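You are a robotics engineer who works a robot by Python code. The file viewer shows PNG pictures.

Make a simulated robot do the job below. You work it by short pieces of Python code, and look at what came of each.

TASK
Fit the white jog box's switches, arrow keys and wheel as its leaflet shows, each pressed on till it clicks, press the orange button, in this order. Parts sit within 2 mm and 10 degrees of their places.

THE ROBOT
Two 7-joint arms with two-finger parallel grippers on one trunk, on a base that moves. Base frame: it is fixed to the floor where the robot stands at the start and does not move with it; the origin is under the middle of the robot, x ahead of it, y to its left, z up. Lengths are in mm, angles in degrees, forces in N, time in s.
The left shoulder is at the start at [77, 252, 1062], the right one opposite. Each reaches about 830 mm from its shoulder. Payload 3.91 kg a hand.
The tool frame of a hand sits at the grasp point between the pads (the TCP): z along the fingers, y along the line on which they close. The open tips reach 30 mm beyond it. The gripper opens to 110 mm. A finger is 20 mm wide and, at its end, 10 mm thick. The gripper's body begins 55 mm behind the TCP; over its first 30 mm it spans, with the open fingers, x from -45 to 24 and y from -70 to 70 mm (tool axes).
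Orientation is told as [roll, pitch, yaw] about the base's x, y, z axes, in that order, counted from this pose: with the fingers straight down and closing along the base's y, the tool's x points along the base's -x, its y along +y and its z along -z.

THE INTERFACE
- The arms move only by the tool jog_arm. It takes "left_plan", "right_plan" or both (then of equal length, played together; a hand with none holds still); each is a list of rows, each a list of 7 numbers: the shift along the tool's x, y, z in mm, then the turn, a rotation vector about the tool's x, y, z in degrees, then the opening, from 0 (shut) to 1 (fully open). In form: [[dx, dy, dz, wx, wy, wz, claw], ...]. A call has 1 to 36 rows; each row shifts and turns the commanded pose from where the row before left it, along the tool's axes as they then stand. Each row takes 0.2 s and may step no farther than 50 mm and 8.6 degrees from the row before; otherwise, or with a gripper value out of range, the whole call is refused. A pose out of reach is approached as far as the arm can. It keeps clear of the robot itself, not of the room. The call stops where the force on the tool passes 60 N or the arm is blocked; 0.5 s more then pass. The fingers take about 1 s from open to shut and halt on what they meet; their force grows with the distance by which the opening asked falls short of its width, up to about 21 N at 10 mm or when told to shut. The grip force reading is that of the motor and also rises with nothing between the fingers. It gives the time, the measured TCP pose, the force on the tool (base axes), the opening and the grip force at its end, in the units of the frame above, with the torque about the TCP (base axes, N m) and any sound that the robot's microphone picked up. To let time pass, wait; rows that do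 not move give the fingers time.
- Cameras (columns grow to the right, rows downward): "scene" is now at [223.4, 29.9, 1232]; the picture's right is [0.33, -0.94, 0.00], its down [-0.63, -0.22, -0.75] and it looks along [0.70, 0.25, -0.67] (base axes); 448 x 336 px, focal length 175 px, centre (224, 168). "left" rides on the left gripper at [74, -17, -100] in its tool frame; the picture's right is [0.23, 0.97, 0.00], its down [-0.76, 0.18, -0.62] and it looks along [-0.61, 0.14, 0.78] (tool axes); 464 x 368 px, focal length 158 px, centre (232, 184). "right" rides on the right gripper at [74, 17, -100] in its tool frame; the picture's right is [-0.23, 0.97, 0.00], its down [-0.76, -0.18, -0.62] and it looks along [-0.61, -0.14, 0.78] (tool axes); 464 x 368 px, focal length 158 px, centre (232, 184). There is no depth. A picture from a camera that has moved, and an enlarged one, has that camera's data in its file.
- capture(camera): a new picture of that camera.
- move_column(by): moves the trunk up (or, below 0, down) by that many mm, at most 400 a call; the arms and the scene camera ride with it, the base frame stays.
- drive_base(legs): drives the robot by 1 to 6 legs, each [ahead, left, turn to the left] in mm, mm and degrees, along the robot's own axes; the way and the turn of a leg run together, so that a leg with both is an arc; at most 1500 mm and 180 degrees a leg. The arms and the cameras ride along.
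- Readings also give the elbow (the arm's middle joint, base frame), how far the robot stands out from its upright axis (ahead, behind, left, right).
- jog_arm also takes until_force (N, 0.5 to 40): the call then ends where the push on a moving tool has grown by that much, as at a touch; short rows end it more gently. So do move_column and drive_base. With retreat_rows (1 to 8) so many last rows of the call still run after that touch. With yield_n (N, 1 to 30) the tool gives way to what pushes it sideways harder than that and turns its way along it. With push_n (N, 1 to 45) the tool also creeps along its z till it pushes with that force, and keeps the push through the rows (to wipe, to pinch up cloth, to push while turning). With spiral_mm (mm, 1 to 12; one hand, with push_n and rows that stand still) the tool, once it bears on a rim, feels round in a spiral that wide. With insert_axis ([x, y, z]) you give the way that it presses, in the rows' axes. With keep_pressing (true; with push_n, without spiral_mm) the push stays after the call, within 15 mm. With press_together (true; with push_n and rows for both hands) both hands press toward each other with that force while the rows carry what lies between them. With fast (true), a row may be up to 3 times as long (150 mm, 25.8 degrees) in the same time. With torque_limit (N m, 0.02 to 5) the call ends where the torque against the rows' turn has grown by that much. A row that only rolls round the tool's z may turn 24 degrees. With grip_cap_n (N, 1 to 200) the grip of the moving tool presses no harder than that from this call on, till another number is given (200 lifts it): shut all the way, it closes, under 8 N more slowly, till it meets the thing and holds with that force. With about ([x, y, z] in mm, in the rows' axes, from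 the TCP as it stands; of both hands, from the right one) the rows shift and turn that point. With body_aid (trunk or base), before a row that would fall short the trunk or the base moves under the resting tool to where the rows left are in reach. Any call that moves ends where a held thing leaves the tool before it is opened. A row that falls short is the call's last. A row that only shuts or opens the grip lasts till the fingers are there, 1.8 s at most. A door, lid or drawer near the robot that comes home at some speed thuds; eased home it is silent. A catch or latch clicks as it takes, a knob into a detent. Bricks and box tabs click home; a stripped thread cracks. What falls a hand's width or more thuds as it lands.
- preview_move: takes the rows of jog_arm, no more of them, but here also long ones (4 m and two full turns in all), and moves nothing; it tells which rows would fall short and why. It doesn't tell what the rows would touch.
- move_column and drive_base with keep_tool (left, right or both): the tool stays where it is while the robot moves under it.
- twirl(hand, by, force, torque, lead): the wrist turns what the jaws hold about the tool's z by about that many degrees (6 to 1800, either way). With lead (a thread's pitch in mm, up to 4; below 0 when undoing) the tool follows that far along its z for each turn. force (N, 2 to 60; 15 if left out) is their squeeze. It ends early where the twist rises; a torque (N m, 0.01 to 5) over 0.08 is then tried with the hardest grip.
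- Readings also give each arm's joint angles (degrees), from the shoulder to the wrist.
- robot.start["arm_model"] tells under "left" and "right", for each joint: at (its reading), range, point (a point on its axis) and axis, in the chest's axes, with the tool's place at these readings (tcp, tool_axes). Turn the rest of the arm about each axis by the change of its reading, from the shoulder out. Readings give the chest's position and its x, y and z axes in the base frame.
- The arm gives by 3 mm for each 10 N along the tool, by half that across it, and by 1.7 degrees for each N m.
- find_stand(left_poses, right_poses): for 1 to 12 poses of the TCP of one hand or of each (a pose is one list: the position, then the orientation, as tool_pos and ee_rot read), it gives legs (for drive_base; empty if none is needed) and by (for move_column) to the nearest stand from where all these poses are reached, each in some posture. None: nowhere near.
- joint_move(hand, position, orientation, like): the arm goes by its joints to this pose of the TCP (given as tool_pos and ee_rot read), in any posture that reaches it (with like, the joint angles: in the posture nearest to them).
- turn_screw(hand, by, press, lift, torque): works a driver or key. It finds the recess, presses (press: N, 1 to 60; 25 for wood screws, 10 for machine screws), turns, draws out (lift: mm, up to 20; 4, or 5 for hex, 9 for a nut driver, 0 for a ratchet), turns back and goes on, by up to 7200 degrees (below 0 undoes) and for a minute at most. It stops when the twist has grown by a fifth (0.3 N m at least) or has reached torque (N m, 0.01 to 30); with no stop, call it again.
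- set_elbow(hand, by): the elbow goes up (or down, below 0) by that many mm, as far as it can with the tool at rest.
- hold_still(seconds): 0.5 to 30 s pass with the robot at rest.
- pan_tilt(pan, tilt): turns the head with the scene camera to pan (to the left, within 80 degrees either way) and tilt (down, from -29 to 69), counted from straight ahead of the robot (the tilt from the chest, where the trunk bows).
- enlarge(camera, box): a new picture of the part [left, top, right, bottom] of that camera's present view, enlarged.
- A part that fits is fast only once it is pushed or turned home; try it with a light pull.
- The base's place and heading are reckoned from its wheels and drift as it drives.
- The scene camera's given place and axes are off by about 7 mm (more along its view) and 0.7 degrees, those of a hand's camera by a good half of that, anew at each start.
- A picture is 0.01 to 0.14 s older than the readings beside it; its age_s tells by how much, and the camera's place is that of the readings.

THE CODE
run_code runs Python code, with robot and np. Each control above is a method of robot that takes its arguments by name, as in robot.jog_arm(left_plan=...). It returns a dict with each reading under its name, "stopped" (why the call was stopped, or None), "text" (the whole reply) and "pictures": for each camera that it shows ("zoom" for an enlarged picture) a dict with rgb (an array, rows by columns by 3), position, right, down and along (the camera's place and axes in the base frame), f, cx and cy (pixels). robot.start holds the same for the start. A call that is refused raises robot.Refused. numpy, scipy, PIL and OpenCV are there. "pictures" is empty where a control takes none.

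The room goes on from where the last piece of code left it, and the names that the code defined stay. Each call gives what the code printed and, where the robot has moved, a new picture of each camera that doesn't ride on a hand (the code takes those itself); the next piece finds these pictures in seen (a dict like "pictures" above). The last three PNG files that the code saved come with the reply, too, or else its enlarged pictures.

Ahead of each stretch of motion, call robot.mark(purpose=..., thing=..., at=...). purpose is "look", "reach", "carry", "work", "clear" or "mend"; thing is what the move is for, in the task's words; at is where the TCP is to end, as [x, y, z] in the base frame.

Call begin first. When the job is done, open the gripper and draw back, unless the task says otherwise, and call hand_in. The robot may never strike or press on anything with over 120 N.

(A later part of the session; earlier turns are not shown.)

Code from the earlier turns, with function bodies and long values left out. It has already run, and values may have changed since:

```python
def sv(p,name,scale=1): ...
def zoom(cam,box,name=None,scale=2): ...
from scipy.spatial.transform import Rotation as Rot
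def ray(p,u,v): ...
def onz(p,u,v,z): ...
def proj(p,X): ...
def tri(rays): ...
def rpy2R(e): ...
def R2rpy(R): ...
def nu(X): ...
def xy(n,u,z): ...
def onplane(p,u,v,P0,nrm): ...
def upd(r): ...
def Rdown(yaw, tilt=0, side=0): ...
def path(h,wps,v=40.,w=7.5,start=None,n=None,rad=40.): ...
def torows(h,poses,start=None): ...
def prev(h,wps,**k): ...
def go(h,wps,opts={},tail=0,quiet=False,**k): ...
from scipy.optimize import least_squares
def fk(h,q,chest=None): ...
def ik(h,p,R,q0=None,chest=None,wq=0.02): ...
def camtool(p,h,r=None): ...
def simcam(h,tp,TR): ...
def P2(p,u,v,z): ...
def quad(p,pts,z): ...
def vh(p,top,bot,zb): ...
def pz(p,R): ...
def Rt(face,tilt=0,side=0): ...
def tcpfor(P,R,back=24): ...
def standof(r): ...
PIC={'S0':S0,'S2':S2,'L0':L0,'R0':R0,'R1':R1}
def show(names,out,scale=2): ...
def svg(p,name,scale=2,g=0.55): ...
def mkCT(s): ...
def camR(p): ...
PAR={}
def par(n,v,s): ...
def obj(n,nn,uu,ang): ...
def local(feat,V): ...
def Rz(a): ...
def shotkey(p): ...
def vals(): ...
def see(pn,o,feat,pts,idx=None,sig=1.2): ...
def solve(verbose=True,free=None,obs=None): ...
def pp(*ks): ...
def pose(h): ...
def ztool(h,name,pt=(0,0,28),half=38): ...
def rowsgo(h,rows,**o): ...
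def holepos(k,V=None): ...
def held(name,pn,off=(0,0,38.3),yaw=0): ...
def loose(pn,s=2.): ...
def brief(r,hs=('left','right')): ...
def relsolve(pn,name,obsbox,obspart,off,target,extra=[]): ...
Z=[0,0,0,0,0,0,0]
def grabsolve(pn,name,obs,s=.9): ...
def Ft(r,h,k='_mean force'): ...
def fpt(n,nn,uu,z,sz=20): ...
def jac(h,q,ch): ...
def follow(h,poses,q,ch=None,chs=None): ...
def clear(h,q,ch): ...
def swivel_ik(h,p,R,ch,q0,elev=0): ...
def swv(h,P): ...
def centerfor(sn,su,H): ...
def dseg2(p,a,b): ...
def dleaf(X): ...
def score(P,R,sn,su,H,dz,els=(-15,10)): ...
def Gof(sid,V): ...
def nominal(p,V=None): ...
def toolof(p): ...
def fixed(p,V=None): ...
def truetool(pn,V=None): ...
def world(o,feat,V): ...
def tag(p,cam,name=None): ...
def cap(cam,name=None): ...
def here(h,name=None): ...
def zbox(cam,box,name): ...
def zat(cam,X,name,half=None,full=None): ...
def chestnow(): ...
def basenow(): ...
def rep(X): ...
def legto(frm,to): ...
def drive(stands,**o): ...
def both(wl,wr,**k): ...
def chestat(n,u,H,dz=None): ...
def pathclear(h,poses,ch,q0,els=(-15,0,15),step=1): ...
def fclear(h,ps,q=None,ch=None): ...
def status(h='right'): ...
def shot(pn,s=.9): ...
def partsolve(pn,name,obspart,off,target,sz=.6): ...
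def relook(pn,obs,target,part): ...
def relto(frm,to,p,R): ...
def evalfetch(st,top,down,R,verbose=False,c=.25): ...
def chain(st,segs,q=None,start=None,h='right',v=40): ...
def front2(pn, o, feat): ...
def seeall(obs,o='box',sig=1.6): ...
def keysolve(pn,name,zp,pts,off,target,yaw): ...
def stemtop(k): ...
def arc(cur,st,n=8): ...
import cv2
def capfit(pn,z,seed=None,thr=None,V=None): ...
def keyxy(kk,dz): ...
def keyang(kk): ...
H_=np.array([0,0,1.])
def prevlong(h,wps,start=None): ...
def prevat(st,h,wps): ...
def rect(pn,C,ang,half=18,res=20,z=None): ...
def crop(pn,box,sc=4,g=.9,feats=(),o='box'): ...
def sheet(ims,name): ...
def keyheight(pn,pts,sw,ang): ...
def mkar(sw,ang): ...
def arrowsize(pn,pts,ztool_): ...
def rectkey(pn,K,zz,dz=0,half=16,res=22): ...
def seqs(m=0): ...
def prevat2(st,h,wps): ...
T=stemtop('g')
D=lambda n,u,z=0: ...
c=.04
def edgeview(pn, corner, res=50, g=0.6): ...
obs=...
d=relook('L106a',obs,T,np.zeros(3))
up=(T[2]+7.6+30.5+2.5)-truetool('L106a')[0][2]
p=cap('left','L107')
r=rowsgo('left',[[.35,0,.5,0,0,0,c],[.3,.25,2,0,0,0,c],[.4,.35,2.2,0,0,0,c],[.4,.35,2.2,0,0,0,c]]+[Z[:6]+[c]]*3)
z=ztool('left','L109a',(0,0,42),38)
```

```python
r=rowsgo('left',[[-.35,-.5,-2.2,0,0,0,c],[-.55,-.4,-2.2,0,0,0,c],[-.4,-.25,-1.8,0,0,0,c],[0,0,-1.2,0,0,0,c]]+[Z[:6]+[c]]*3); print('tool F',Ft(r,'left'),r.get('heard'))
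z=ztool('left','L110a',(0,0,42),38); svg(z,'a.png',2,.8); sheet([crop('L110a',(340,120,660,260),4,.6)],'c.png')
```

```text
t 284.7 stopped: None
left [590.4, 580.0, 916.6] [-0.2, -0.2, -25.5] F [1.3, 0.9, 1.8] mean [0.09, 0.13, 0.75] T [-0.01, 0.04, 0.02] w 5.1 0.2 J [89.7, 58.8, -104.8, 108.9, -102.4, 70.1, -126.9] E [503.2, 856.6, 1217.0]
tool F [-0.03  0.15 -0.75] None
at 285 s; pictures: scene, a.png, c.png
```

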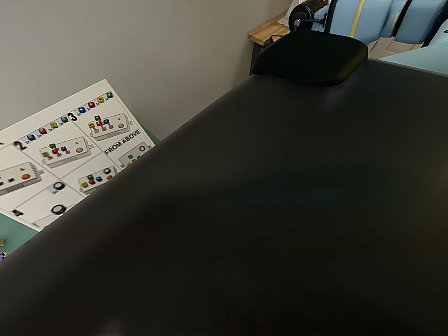

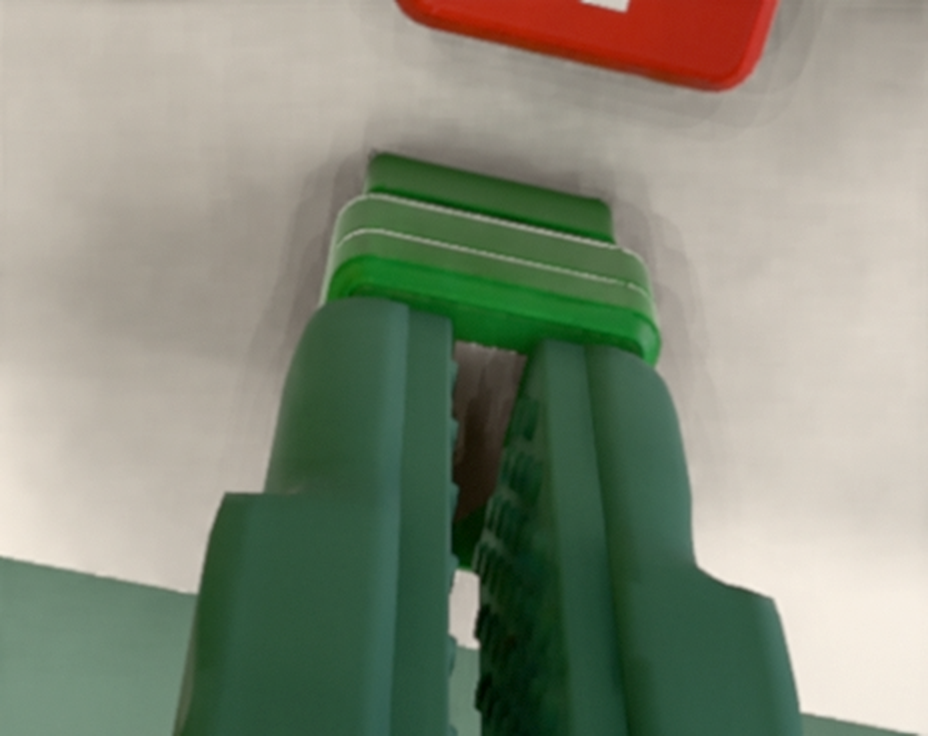

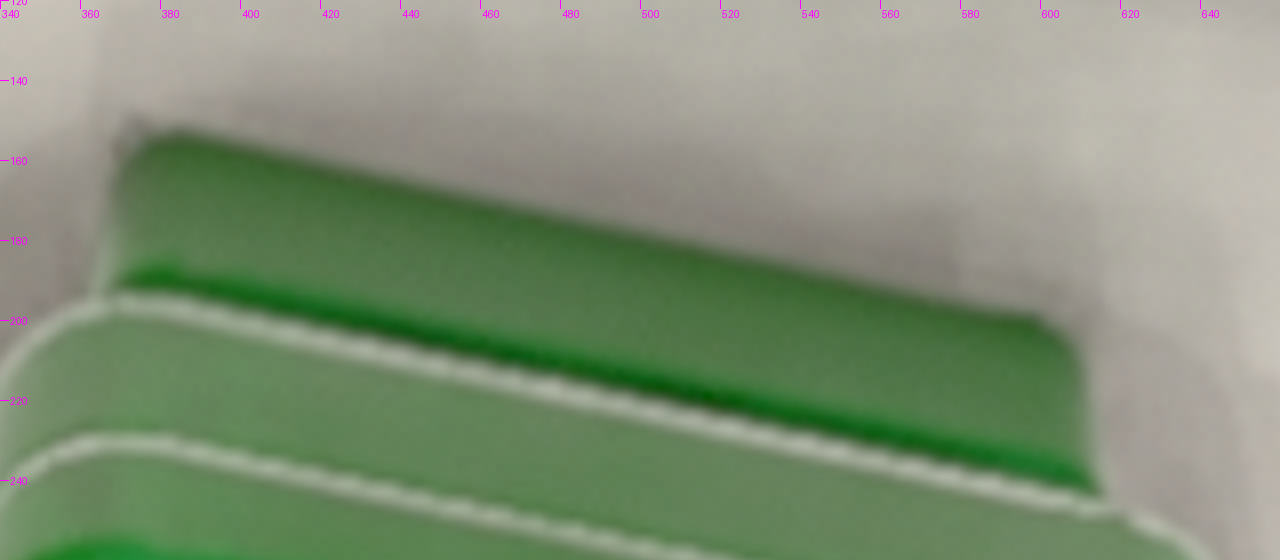

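```python
p=cap('left','L110'); z=zat('left',stemtop('r')+H_*5,'L110b',half=82,full=p); svg(z,'b.png',2,1.1)
def autoarrows(pn,full):
    # refine the three fixed keys' arrows automatically: centroid + corners by template is overkill; use colour blobs' moments
    im=PIC[pn]['rgb'].astype(float); V=vals(); f=fixed(PIC[pn]); out=[]
    for ft in ('arb','arr','ary'):
        m=proj(f,world('box',ft,V)); out.append((ft,(2*m).round(0).tolist()))
    return out
print(autoarrows('L110b',p))
```

```text
[('arb', [[68.0, 271.0], [133.0, 347.0], [139.0, 224.0], [200.0, 328.0], [204.0, 280.0]]), ('arr', [[483.0, 301.0], [413.0, 356.0], [516.0, 382.0], [429.0, 427.0], [468.0, 437.0]]), ('ary', [[816.0, 459.0], [787.0, 394.0], [738.0, 494.0], [715.0, 411.0], [698.0, 452.0]])]
at 285 s; pictures: b.png
```

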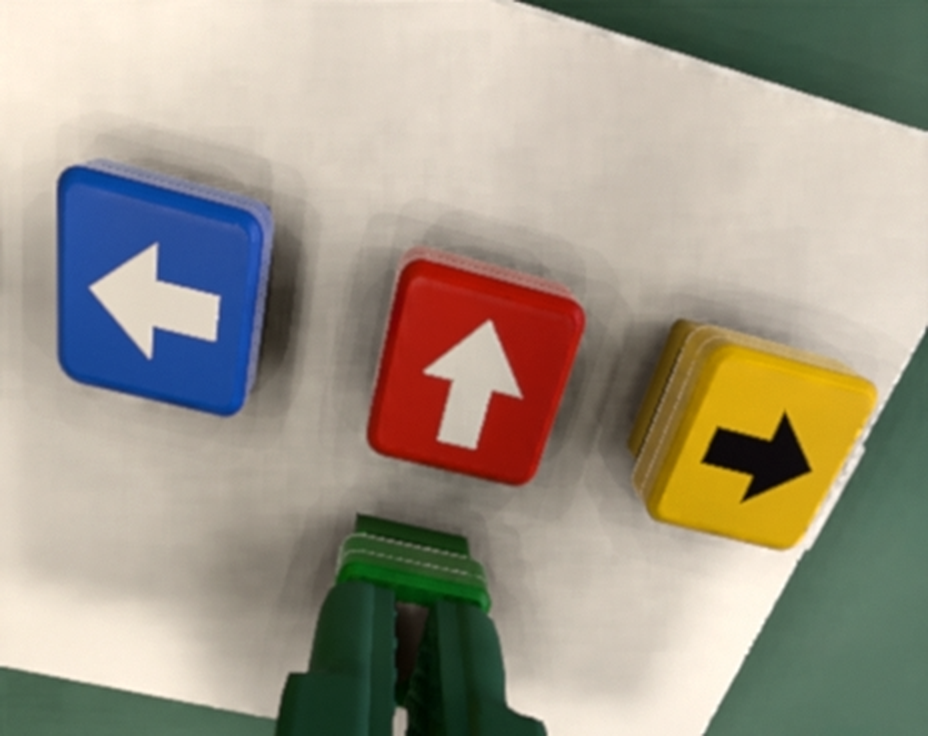

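```python
obs=[('L110b','arb',[(87,288),(159,241),(151,361),(221,296),(217,342)]),('L110b','arr',[(491,318),(423,372),(523,400),(437,441),(476,450)]),('L110b','ary',[(812,470),(786,410),(741,503),(716,427),(701,461)])]
d=relook('L110a',obs,T-H_*5.5,np.array([-.5,.1,33.2]))
robot.mark(purpose='mend',thing='green switch',at=rep(T+H_*28))
r=rowsgo('left',[[0,0,-5.5,0,0,0,c],[0,0,0,0,0,0,.29],[d[0]*.6,d[1]*.6+.3,(d[2]+5.5)*.5,0,0,0,.29],[d[0]*.4,d[1]*.4+.3,(d[2]+5.5)*.35,0,0,0,.29],[0,0,(d[2]+5.5)*.15,0,0,0,.29],Z,[0,.2,-2.2,0,0,0,0],[0,.15,-2.3,0,0,0,0],Z],grip_cap_n=2); print(r.get('heard'))
z=ztool('left','L111a',(0,0,38),38); svg(z,'a.png',2,.8)
```

```text
res px: [('L110b', 'arb', 1.2), ('L110b', 'arr', 1.8), ('L110b', 'ary', 1.8)]
target-part (tool) [ 0.51 -0.06  7.66] yaw vs box -0.013369592763623928
t 287.9 stopped: None
left [588.9, 580.5, 913.1] [-0.2, -0.2, -25.5] F [0.7, 0.1, 0.4] mean None T [-0.03, 0.0, 0.03] w 24.9 2.3 J [89.0, 58.9, -104.7, 108.8, -102.8, 69.8, -127.0] E [504.8, 856.6, 1214.9]
None
at 288 s; pictures: scene, a.png
```

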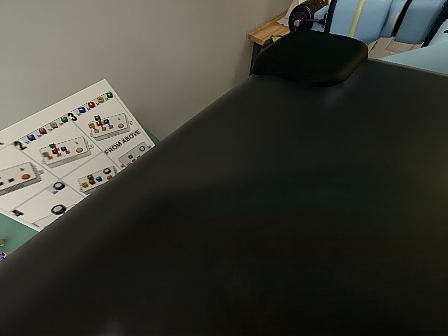

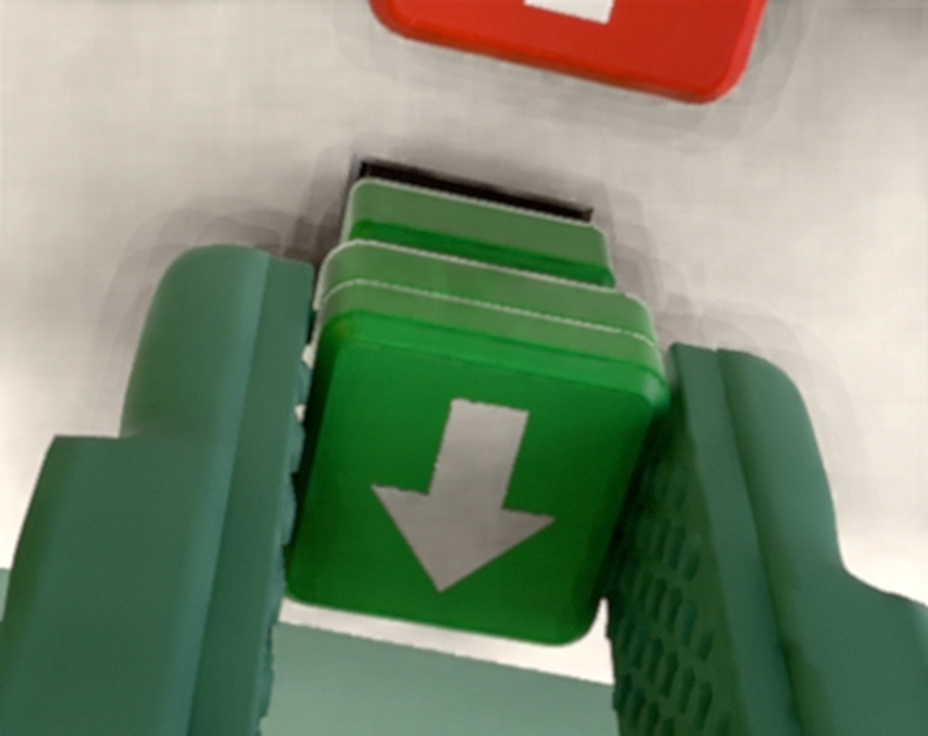

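```python
r=rowsgo('left',[[0,-1.0,.3,0,0,0,0],[0,0,0,0,0,0,.29],[0,0,-7,0,0,0,.29],[0,-.2,-7,0,0,0,.29],[0,0,0,0,0,0,c],[0,0,1.5,0,0,0,c],Z[:6]+[c]],grip_cap_n=200); print(r.get('heard'))
p=cap('left','L112')
z=ztool('left','L112a',(0,0,42),38); svg(z,'a.png',2,.8)
z=zat('left',stemtop('r')+H_*5,'L112b',half=80,full=p); svg(z,'b.png',2,1.1)
```

```text
t 290.0 stopped: None
left [589.1, 580.0, 926.7] [0.0, -0.2, -25.4] F [-0.5, 0.2, -0.5] mean None T [0.01, 0.02, 0.0] w 4.0 0.1 J [90.1, 59.4, -103.8, 109.7, -101.8, 71.4, -126.9] E [504.7, 861.6, 1217.1]
None
at 290 s; pictures: scene, a.png, b.png
```

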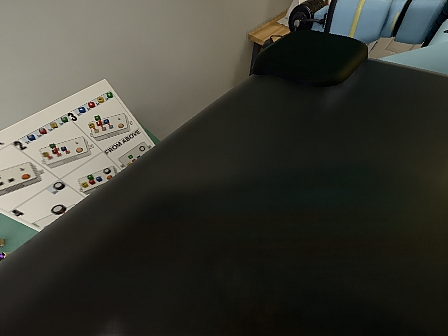

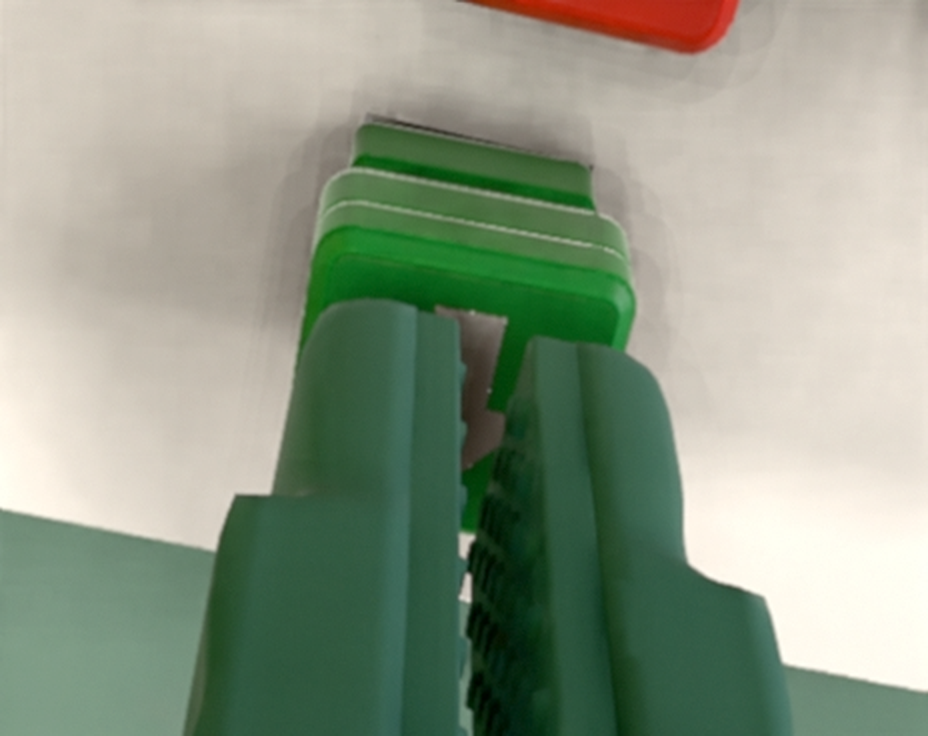

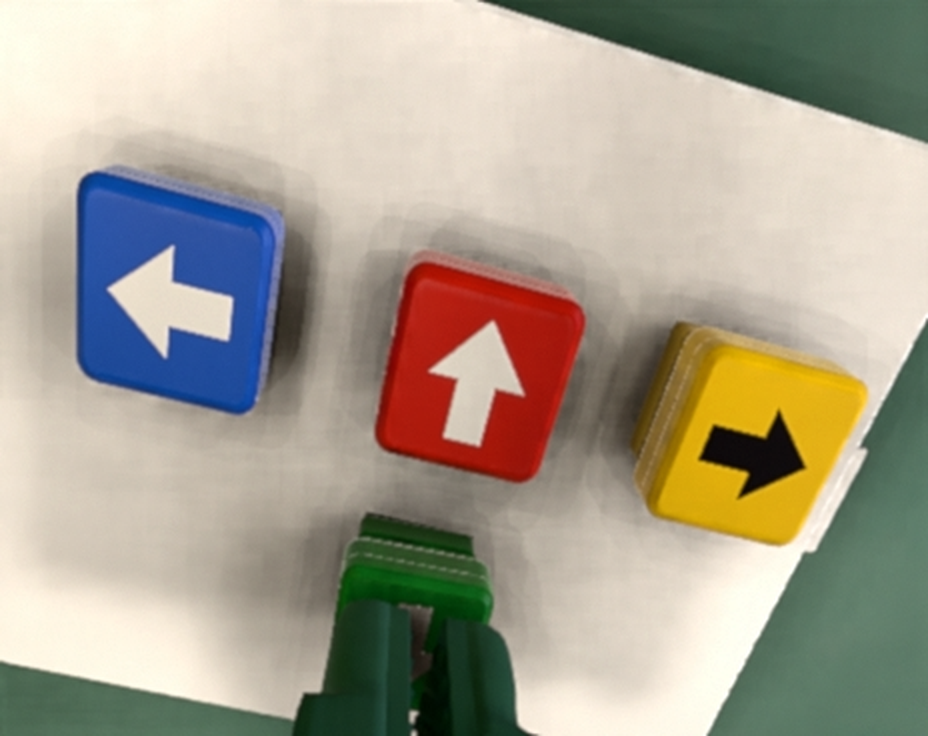

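```python
obs=[('L112b','arb',[(105,289),(176,242),(167,360),(234,297),(230,342)]),('L112b','arr',[(495,319),(428,372),(526,398),(443,439),(481,447)]),('L112b','ary',[(807,467),(780,408),(737,499),(714,424),(699,459)])]
d=relook('L112a',obs,T+H_*7.9,np.array([0,0,30.5]))
tot=d[2]+3.5+1.5+16.5; print(tot)
r=rowsgo('left',[[d[0],d[1],tot/3,0,0,0,c],[1.1,.8,tot/3,0,0,0,c],[1.7,1.3,tot/3,0,0,0,c]]+[Z[:6]+[c]]*4); print('tool F',Ft(r,'left'),r.get('heard'))
z=ztool('left','L113a',(0,0,42),38); svg(z,'a.png',2,.8); sheet([crop('L113a',(340,120,660,260),4,.6)],'c.png')
```

```text
res px: [('L112b', 'arb', 2.1), ('L112b', 'arr', 1.7), ('L112b', 'ary', 1.4)]
target-part (tool) [-0.66 -0.58  5.94] yaw vs box 0.00919927563704448
27.442081620143746
t 291.5 stopped: None
left [588.4, 579.8, 913.6] [-0.2, -0.7, -25.5] F [-2.5, 2.5, 37.6] mean [-1.85, 3.25, 37.58] T [0.14, 0.09, -0.06] w 3.9 0.4 J [88.5, 58.8, -103.9, 108.7, -103.2, 69.9, -126.9] E [503.9, 857.0, 1213.0]
tool F [  2.61   2.01 -37.62] None
at 292 s; pictures: scene, a.png, c.png
```

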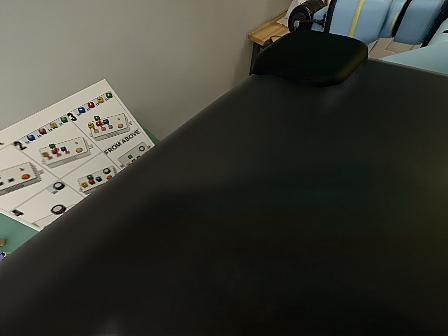

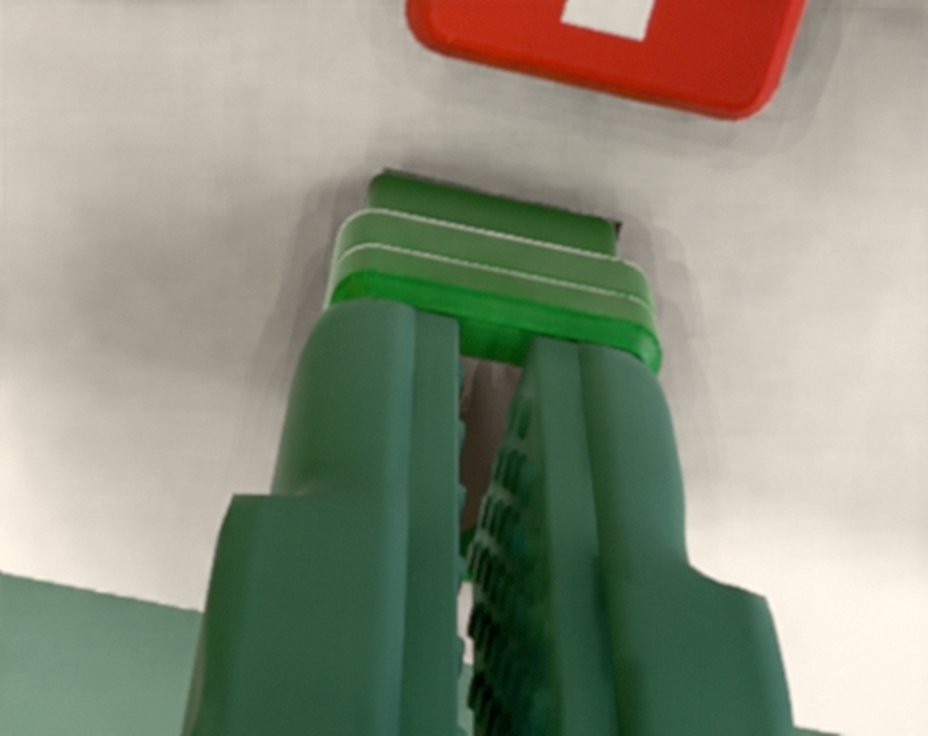

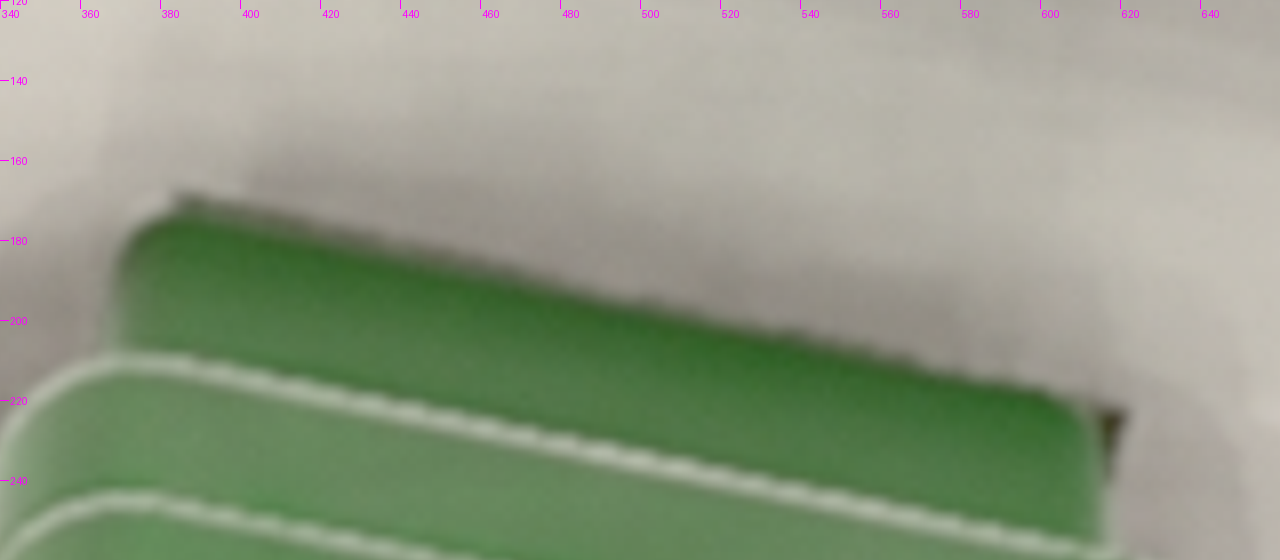

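```python
r=rowsgo('left',[[-1.5,-1.1,-10,0,0,0,c],[-1.1,-.7,-11,0,0,0,c],[0,0,-4,0,0,0,c]]+[Z[:6]+[c]]*2); print('tool F',Ft(r,'left','_contact_force'),r.get('heard'))
z=ztool('left','L114a',(0,0,42),38); svg(z,'a.png',2,.8); sheet([crop('L114a',(340,90,660,230),4,.6)],'c.png')
```

```text
t 293.1 stopped: None
left [589.7, 579.4, 922.8] [-0.2, -0.3, -25.4] F [-0.9, -0.7, 0.2] mean [-0.26, 0.03, -0.2] T [0.0, -0.05, 0.02] w 3.8 0.0 J [89.4, 59.3, -103.2, 109.5, -102.2, 71.4, -126.9] E [501.5, 858.6, 1215.6]
tool F [ 0.51 -1.02 -0.2 ] None
at 293 s; pictures: scene, a.png, c.png
```

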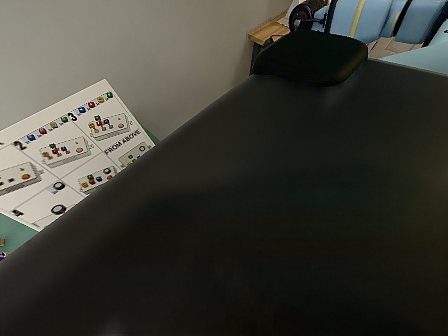

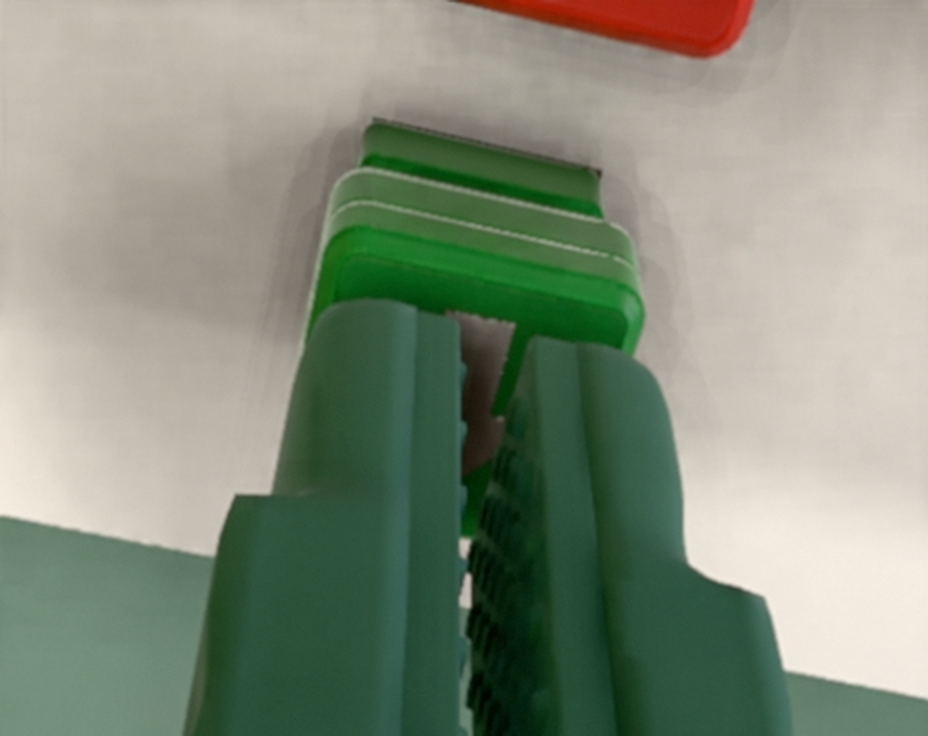

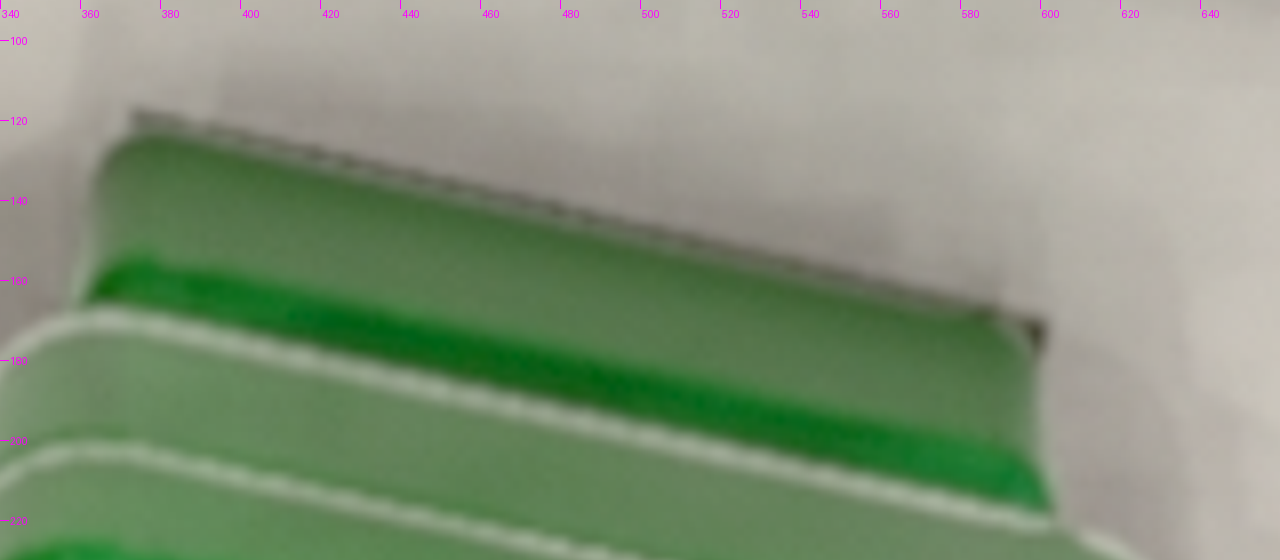

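```python
p=cap('left','L114'); z=zat('left',stemtop('r')+H_*5,'L114b',half=80,full=p); svg(z,'b.png',2,1.1)
```

```text
at 293 s; pictures: b.png
```

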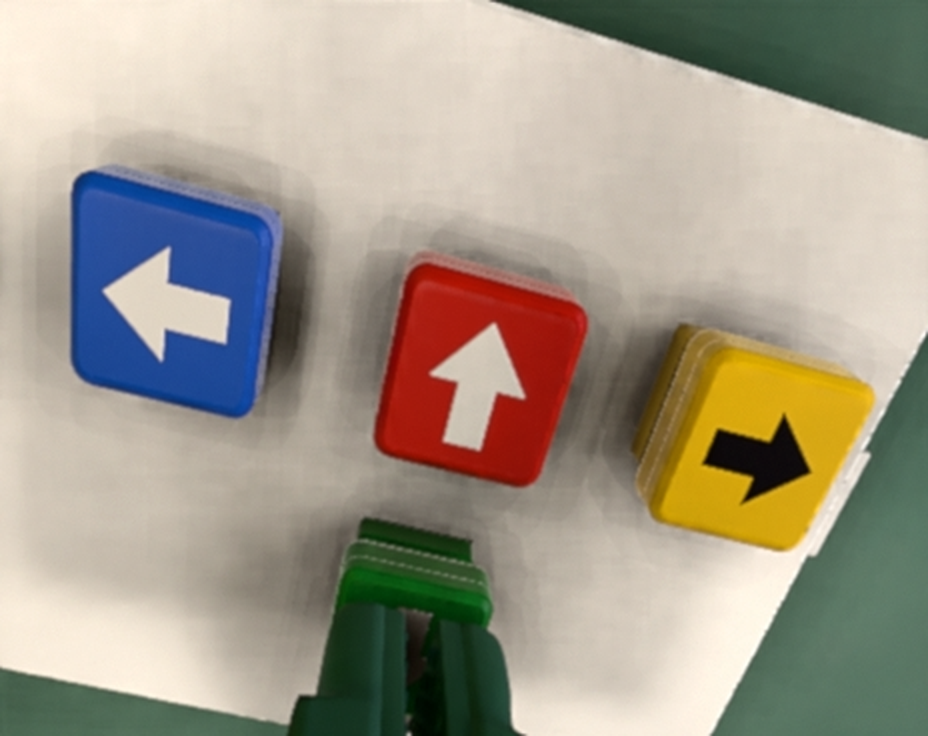

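```python
import inspect
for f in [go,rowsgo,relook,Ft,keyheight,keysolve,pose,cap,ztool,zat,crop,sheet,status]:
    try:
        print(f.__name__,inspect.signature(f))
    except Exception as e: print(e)
print(pose('left'))
print(T)
obs=[('L114b' ,'arb',None)]
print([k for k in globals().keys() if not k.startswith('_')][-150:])
```

```text
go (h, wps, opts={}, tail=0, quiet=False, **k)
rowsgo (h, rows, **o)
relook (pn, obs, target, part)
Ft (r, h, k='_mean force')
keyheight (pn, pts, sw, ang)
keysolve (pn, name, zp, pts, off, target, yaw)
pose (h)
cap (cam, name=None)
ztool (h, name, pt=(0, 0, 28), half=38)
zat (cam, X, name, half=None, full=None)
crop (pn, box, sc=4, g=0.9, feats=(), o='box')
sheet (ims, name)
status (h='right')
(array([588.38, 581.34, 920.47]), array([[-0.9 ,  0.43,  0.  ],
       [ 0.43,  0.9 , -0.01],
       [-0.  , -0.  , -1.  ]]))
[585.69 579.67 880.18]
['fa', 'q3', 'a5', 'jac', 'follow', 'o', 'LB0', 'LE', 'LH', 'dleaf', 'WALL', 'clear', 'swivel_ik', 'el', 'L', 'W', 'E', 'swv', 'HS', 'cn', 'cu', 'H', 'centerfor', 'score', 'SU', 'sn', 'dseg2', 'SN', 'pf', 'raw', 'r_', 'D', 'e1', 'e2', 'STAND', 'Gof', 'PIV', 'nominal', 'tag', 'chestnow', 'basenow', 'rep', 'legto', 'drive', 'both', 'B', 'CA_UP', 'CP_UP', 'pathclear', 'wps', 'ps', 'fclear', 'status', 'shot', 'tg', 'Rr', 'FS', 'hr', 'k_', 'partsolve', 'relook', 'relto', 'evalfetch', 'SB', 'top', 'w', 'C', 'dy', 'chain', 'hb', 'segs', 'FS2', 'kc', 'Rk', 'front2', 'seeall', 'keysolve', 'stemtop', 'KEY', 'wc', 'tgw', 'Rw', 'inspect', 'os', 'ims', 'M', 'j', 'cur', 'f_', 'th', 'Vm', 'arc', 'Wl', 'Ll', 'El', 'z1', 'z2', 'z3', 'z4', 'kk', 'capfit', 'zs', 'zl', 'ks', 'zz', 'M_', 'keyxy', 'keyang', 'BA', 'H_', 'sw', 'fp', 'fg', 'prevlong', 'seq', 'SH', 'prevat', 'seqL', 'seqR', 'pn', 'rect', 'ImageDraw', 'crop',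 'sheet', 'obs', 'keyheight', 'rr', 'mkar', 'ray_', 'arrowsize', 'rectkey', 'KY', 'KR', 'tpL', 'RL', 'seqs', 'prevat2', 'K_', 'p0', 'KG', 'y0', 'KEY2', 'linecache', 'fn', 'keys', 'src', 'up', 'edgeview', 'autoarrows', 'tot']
at 293 s; pictures: none, as the robot has not moved
```

```python
print([k for k in PIC.keys() if k.startswith('L11')])
obs=[('L114b','arb',[(101,291),(171,245),(163,363),(231,299),(227,345)]),('L114b','arr',[(495,321),(429,374),(527,401),(443,442),(481,451)]),('L114b','ary',[(812,472),(785,412),(741,504),(717,428),(702,463)])]
d=relook('L114a',obs,T-H_*5.5,np.array([-.5,.1,33.2]))
sv(PIC['L114a'],'a.png',2); sv(PIC['L114b'],'b.png',2)
```

```text
['L11', 'L11z_full', 'L11z', 'L110a_full', 'L110a', 'L110', 'L110b', 'L111a_full', 'L111a', 'L112', 'L112a_full', 'L112a', 'L112b', 'L113a_full', 'L113a', 'L114a_full', 'L114a', 'L114', 'L114b']
res px: [('L114b', 'arb', 1.1), ('L114b', 'arr', 1.4), ('L114b', 'ary', 1.4)]
target-part (tool) [ 0.41 -0.12 14.63] yaw vs box 0.02749258458997872
at 293 s; pictures: a.png, b.png
```

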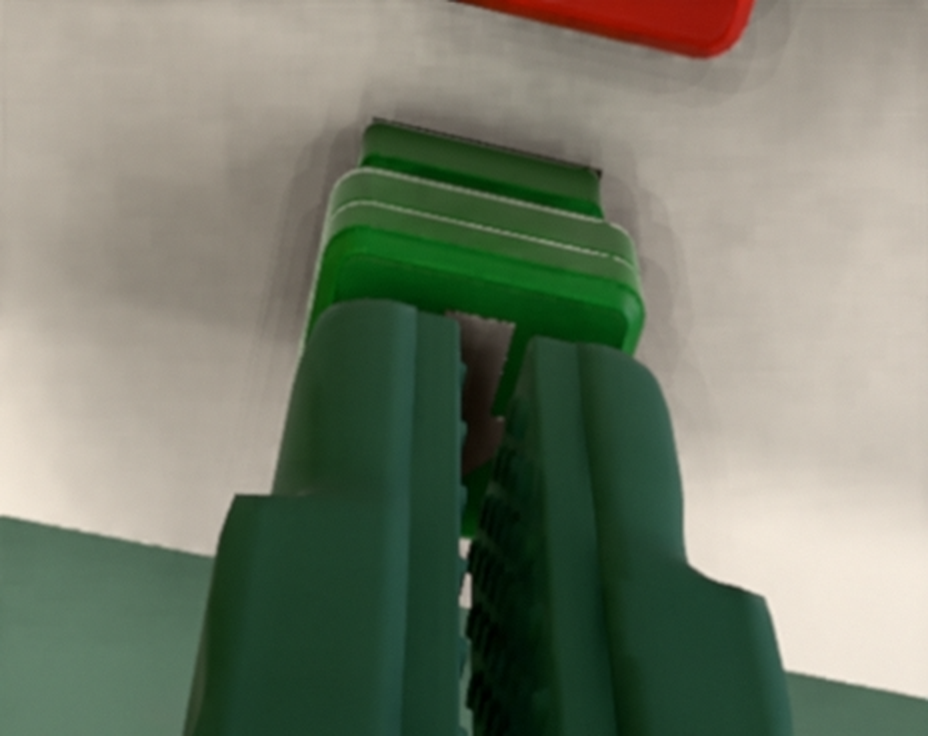

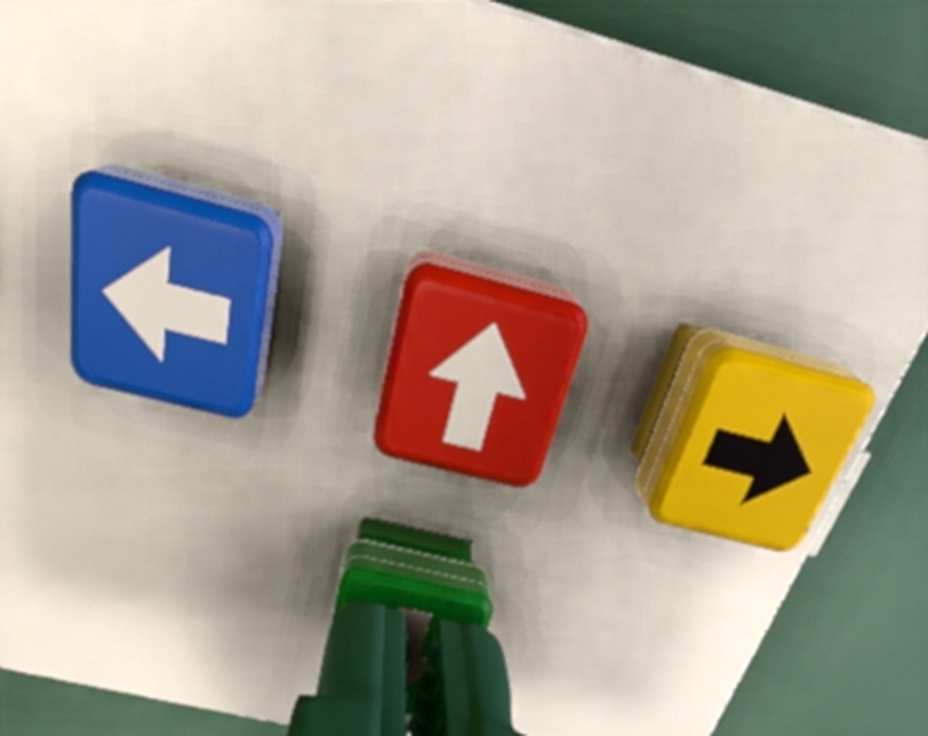

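```python
robot.mark(purpose='mend',thing='green switch',at=rep(T+H_*(33.2-5.5)))
r=rowsgo('left',[Z[:6]+[.29],[d[0],d[1],7.3,0,0,0,.29],[0,0,7.3,0,0,0,.29],Z[:6]+[.29]])
print(Ft(r,'left','_contact_force'))
ztool('left','L115a',(0,0,38),38)
f=PIC['L115a_full']
zat('left',world('box','arr',vals()).mean(0)+Rz(PAR['box'][0][2])@np.array([0,0,0]),'L115b',62,f)
print(autoarrows('L115b',f))
sv(PIC['L115a'],'a.png',2); sv(PIC['L115b'],'b.png',2)
```

```text
t 294.6 stopped: None
left [590.0, 580.1, 908.0] [-0.2, -0.3, -25.4] F [0.6, 1.0, -0.8] mean None T [0.03, -0.04, 0.04] w 32.0 0.0 J [89.3, 58.4, -105.5, 108.3, -102.9, 69.1, -126.7] E [506.9, 855.4, 1213.3]
[-0.11  1.16  0.8 ]
[('arb', [[-87.0, 211.0], [6.0, 318.0], [13.0, 146.0], [99.0, 292.0], [105.0, 226.0]]), ('arr', [[495.0, 255.0], [397.0, 332.0], [540.0, 368.0], [418.0, 430.0], [473.0, 443.0]]), ('ary', [[958.0, 476.0], [918.0, 385.0], [848.0, 523.0], [818.0, 409.0], [793.0, 465.0]])]
at 295 s; pictures: scene, a.png, b.png
```

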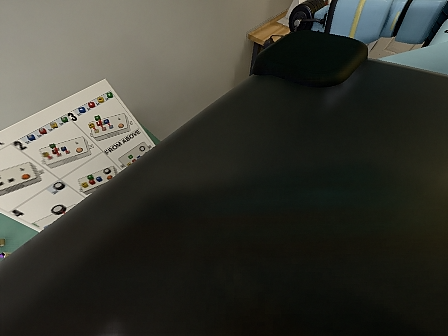

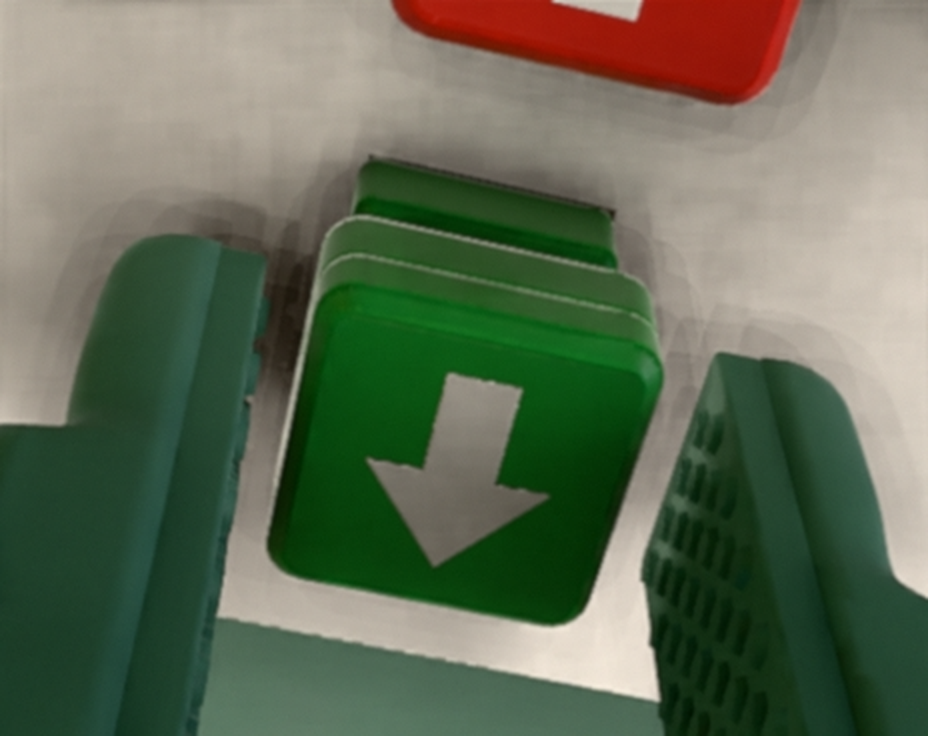

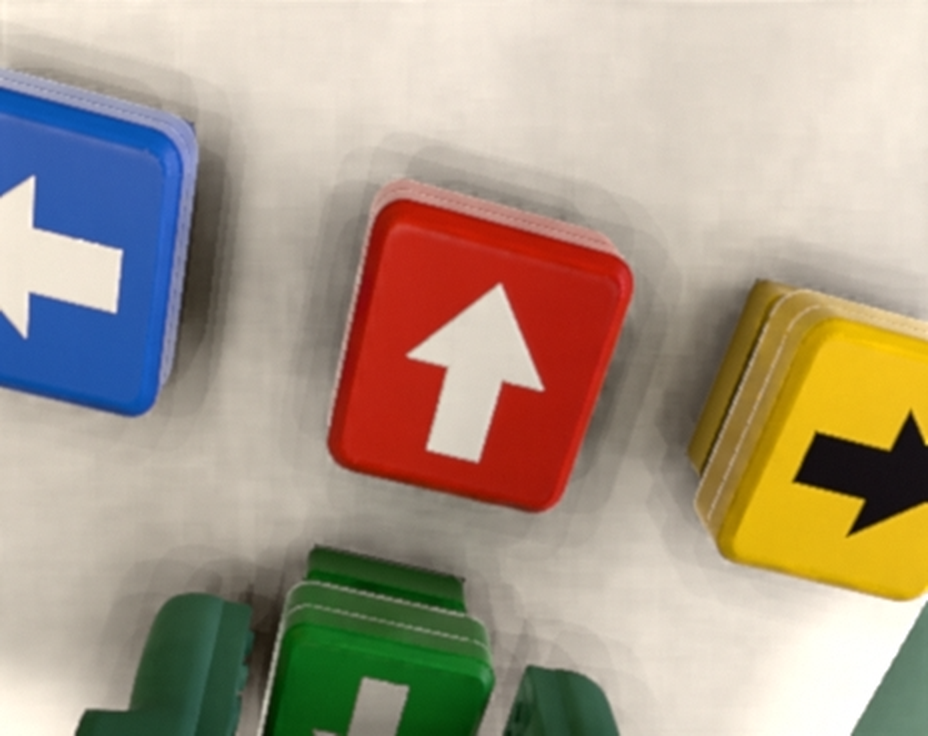

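```python
V=vals()
print(local('arrow',V)); 
for ft in ('arb','arr','ary','arg'): print(ft,world('box',ft,V).round(2).tolist())
print(holepos('g'),PAR['box'][0])
print([k for k in PIC if k.startswith('L69') or k.startswith('L70')])
```

```text
[[ 8.36  0.   11.95]
 [ 0.14  6.92 11.95]
 [ 0.14 -6.92 11.95]
 [-7.97  2.73 11.95]
 [-7.97 -2.73 11.95]]
arb [[526.14, 552.56, 886.59], [535.94, 556.97, 886.59], [523.48, 562.97, 886.59], [535.69, 566.09, 886.59], [530.77, 568.46, 886.59]]
arr [[540.41, 601.47, 886.59], [544.81, 591.67, 886.59], [550.81, 604.14, 886.59], [553.94, 591.93, 886.59], [556.3, 596.85, 886.59]]
ary [[569.74, 643.12, 886.59], [559.95, 638.72, 886.59], [572.41, 632.72, 886.59], [560.2, 629.6, 886.59], [565.12, 627.23, 886.59]]
arg [[593.22, 576.04, 886.59], [588.82, 585.84, 886.59], [582.82, 573.38, 886.59], [579.7, 585.59, 886.59], [577.33, 580.66, 886.59]]
[585.69 579.67 858.64] [547.94 597.84 -25.71]
['L69', 'L69a_full', 'L69a', 'L69b', 'L70a_full', 'L70a']
at 295 s; pictures: none, as the robot has not moved
```

```python
from scipy.ndimage import map_coordinates, gaussian_filter
def arrowpoly(ft,V=None):
    V=V or vals(); A=world('box',ft,V); tip,b1,b2,t1,t2=A
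    bm=(b1+b2)/2; tm=(t1+t2)/2; n1=bm+(t1-tm); n2=bm+(t2-tm)
    return np.array([tip,b1,n1,t1,t2,n2,b2])
def chan(pn,ft):
    a=np.asarray(PIC[pn]['rgb']).astype(float)
    c={'arb':a[...,0],'arr':a[...,1]*.5+a[...,2]*.5,'ary':-(a[...,0]+a[...,1])/2,'arg':(a[...,0]+a[...,2])/2}[ft]
    return c  # arrow is the brighter side
def edgemeas(pn,ft,poly,f,w):
    im=gaussian_filter(chan(pn,ft),.6); m=proj(f,poly); out=[]
    area=sum(m[i,0]*m[(i+1)%7,1]-m[(i+1)%7,0]*m[i,1] for i in range(7)); sg=1 if area>0 else -1
    for i in range(7):
        a,b=poly[i],poly[(i+1)%7]; pa,pb=m[i],m[(i+1)%7]; L_=np.linalg.norm(pb-pa); t=(pb-pa)/L_; nrm=sg*np.array([t[1],-t[0]])
        for s in np.linspace(.22,.78,max(3,int(L_/4))):
            X=a+(b-a)*s; p0=proj(f,X); ss=np.arange(-w,w+.01,.25); q=p0+ss[:,None]*nrm
            if q[:,0].min()<2 or q[:,1].min()<2 or q[:,0].max()>im.shape[1]-2 or q[:,1].max()>im.shape[0]-2: continue
            v=map_coordinates(im,[q[:,1]-.5,q[:,0]-.5],order=3,mode='nearest'); g=-np.gradient(v,.25); k=g.argmax()
            if g[k]<6 or k<2 or k>len(ss)-3: continue
            lo,hi=max(0,k-6),min(len(ss),k+7); ww=np.clip(g[lo:hi]-g[k]*.4,0,None); s0=(ww*ss[lo:hi]).sum()/ww.sum()
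            out.append((pn,ft,X,nrm,p0+s0*nrm))
    return out
def coarse(pn,ft,poly,f):
    # best image shift of the arrow's mask
    im=chan(pn,ft); m=proj(f,poly); mn=m.min(0)-6; sz=(m.max(0)-m.min(0)+12).astype(int)
    Tm=np.zeros((sz[1],sz[0]),np.uint8); cv2.fillPoly(Tm,[((m-mn)*16).astype(np.int32)],255,shift=4)
    pad=60; I=cv2.copyMakeBorder(im.astype(np.float32),pad,pad,pad,pad,cv2.BORDER_REPLICATE)
    Rr_=cv2.matchTemplate(I,Tm.astype(np.float32),cv2.TM_CCOEFF_NORMED); y,x=np.unravel_index(Rr_.argmax(),Rr_.shape)
    return np.array([x-pad,y-pad])-mn,Rr_.max()
BR=Rz(PAR['box'][0][2])
def nocorr(pn):
    V=dict(vals()); V.pop(shotkey(PIC[pn]),None); return fixed(PIC[pn],V)
def trackfit(items,zfix=None,rot=False,piv=None,x0=None,verbose=True):
    """items [(pn,ft)] -> shift (box axes) of these arrows as seen by the nominal camera"""
    piv=np.mean([arrowpoly(ft).mean(0) for _,ft in items],0) if piv is None else piv
    def mv(X,x): return (X-piv)@Rot.from_rotvec(BR@x[3:6],degrees=True).as_matrix().T+piv+BR@x[:3]
    x=np.zeros(7) if x0 is None else x0.copy(); F={pn:nocorr(pn) for pn,_ in items}
    cs=[]
    for pn,ft in items:
        P_=mv(arrowpoly(ft),x); sh,sc=coarse(pn,ft,P_,F[pn]); c=P_.mean(0); uv=proj(F[pn],c)+sh; cs.append(BR.T@(onz(F[pn],uv[0],uv[1],c[2])-c))
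    x[:3]+=np.median(cs,0)
    for w in (9,5,3,3):
        M_=[]
        for pn,ft in items:
            P0=arrowpoly(ft); P_=mv(P0,x); Rm=Rot.from_rotvec(BR@x[3:6],degrees=True).as_matrix()
            M_+=[(a,b,(X-piv-BR@x[:3])@Rm+piv,n,p) for a,b,X,n,p in edgemeas(pn,ft,P_,F[pn],w)]
        def res(x):
            e=[(proj(F[a],mv(X,x))-p)@n+x[6] for a,b,X,n,p in M_]
            pr=[x[3]/(.15 if not rot else 1),x[4]/(.15 if not rot else 1),x[5]/2,x[6]/1.]
            if zfix is not None: pr.append((x[2]-zfix)*100)
            return np.r_[np.array(e)/.6,pr]
        s=least_squares(res,x,loss='soft_l1'); x=s.x
    if verbose: print([b for _,b in items],'shift',x[:3].round(2),'rot',x[3:6].round(2),'dil',x[6].round(2),'n',len(M_),'rms',(s.fun[:len(M_)].std()*.6).round(2))
    return x,piv
def shoot(nm,fts=('arb','arr','ary','arg'),h='left'):
    f=cap(h,nm+'_full'); out=[]
    for ft in fts:
        c=arrowpoly(ft).mean(0)
        if ft=='arg': zat(h,holepos('g')+H_*20+BR@np.array([-3,0,0]),nm+ft,38.7,f)
        else: zat(h,c,nm+ft,38.7,f)
    return nm
def where(nm,zfix=None):
    xf,pv=trackfit([(nm+ft,ft) for ft in ('arb','arr','ary')],piv=arrowpoly('arg').mean(0))
    xg,_=trackfit([(nm+'arg','arg')],x0=xf*np.array([1,1,1,1,1,1,0]),rot=False,zfix=None if zfix is None else xf[2]+zfix)
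    print(nm,'green - true place (box axes: x away from camera, y left)',(xg-xf)[:3].round(2),'yaw',(xg-xf)[5].round(2)); return xf,xg
shoot('L115')
xf,xg=where('L115'); xf,xg=where('L115',0)
sheet([crop('L115'+ft,(0,0,928,736),.5,feats=(ft,)) for ft in ('arb','arr','ary','arg')],'a.png')
```

```text
['arb', 'arr', 'ary'] shift [ 2.27  1.32 -2.21] rot [-0.18  0.06 -0.24] dil -0.59 n 324 rms 0.71
['arg'] shift [ 3.01  1.19 -2.97] rot [-0.   -0.01 -0.01] dil 0.1 n 77 rms 0.21
L115 green - true place (box axes: x away from camera, y left) [ 0.74 -0.13 -0.76] yaw 0.23
['arb', 'arr', 'ary'] shift [ 2.27  1.32 -2.21] rot [-0.18  0.06 -0.24] dil -0.59 n 324 rms 0.71
['arg'] shift [ 2.55  1.09 -2.21] rot [ 0.    0.04 -0.  ] dil -0.05 n 80 rms 0.23
L115 green - true place (box axes: x away from camera, y left) [ 0.28 -0.23 -0.  ] yaw 0.24
at 295 s; pictures: a.png
```

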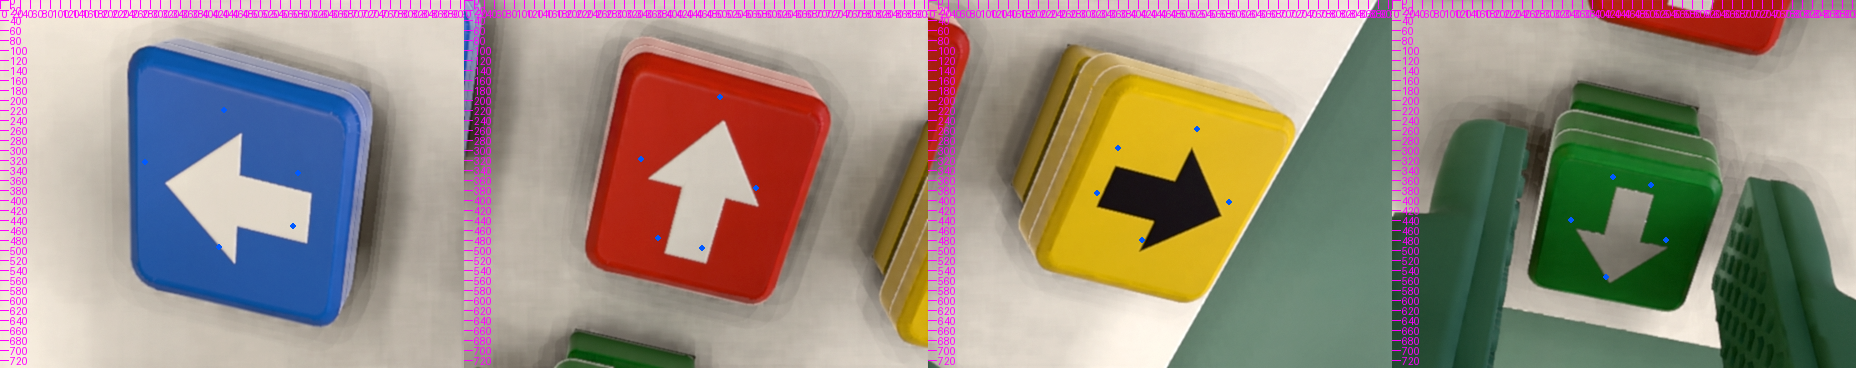

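```python
ADJ={}
_ap=arrowpoly
for ft in ('arb','arr','ary'):
    x,_=trackfit([('L115'+ft,ft)],x0=xf*np.array([1,1,1,1,1,1,0]))
    x,_=trackfit([('L115'+ft,ft)],x0=xf*np.array([1,1,1,1,1,1,0]),zfix=-2.4)
x,_=trackfit([('L115arg','arg')],x0=xf*np.array([1,1,1,1,1,1,0]),zfix=-2.4)
```

```text
['arb'] shift [ 2.37  1.23 -3.29] rot [-0.02  0.    0.15] dil 0.03 n 115 rms 0.16
['arb'] shift [ 2.16  1.43 -2.4 ] rot [ 0.02 -0.01  0.18] dil -0.23 n 117 rms 0.21
['arr'] shift [ 2.69  1.64 -3.3 ] rot [ 0.    0.01 -0.11] dil 0.12 n 106 rms 0.13
['arr'] shift [ 2.48  1.51 -2.4 ] rot [ 0.01  0.08 -0.1 ] dil -0.12 n 107 rms 0.18
['ary'] shift [ 2.7   2.15 -3.56] rot [ 0.04 -0.   -0.15] dil -0.78 n 97 rms 0.16
['ary'] shift [ 2.41  1.56 -2.4 ] rot [-0.06 -0.02 -0.22] dil -1.07 n 100 rms 0.22
['arg'] shift [ 2.66  1.12 -2.4 ] rot [-0.    0.03 -0.  ] dil -0.01 n 80 rms 0.22
at 295 s; pictures: none, as the robot has not moved
```

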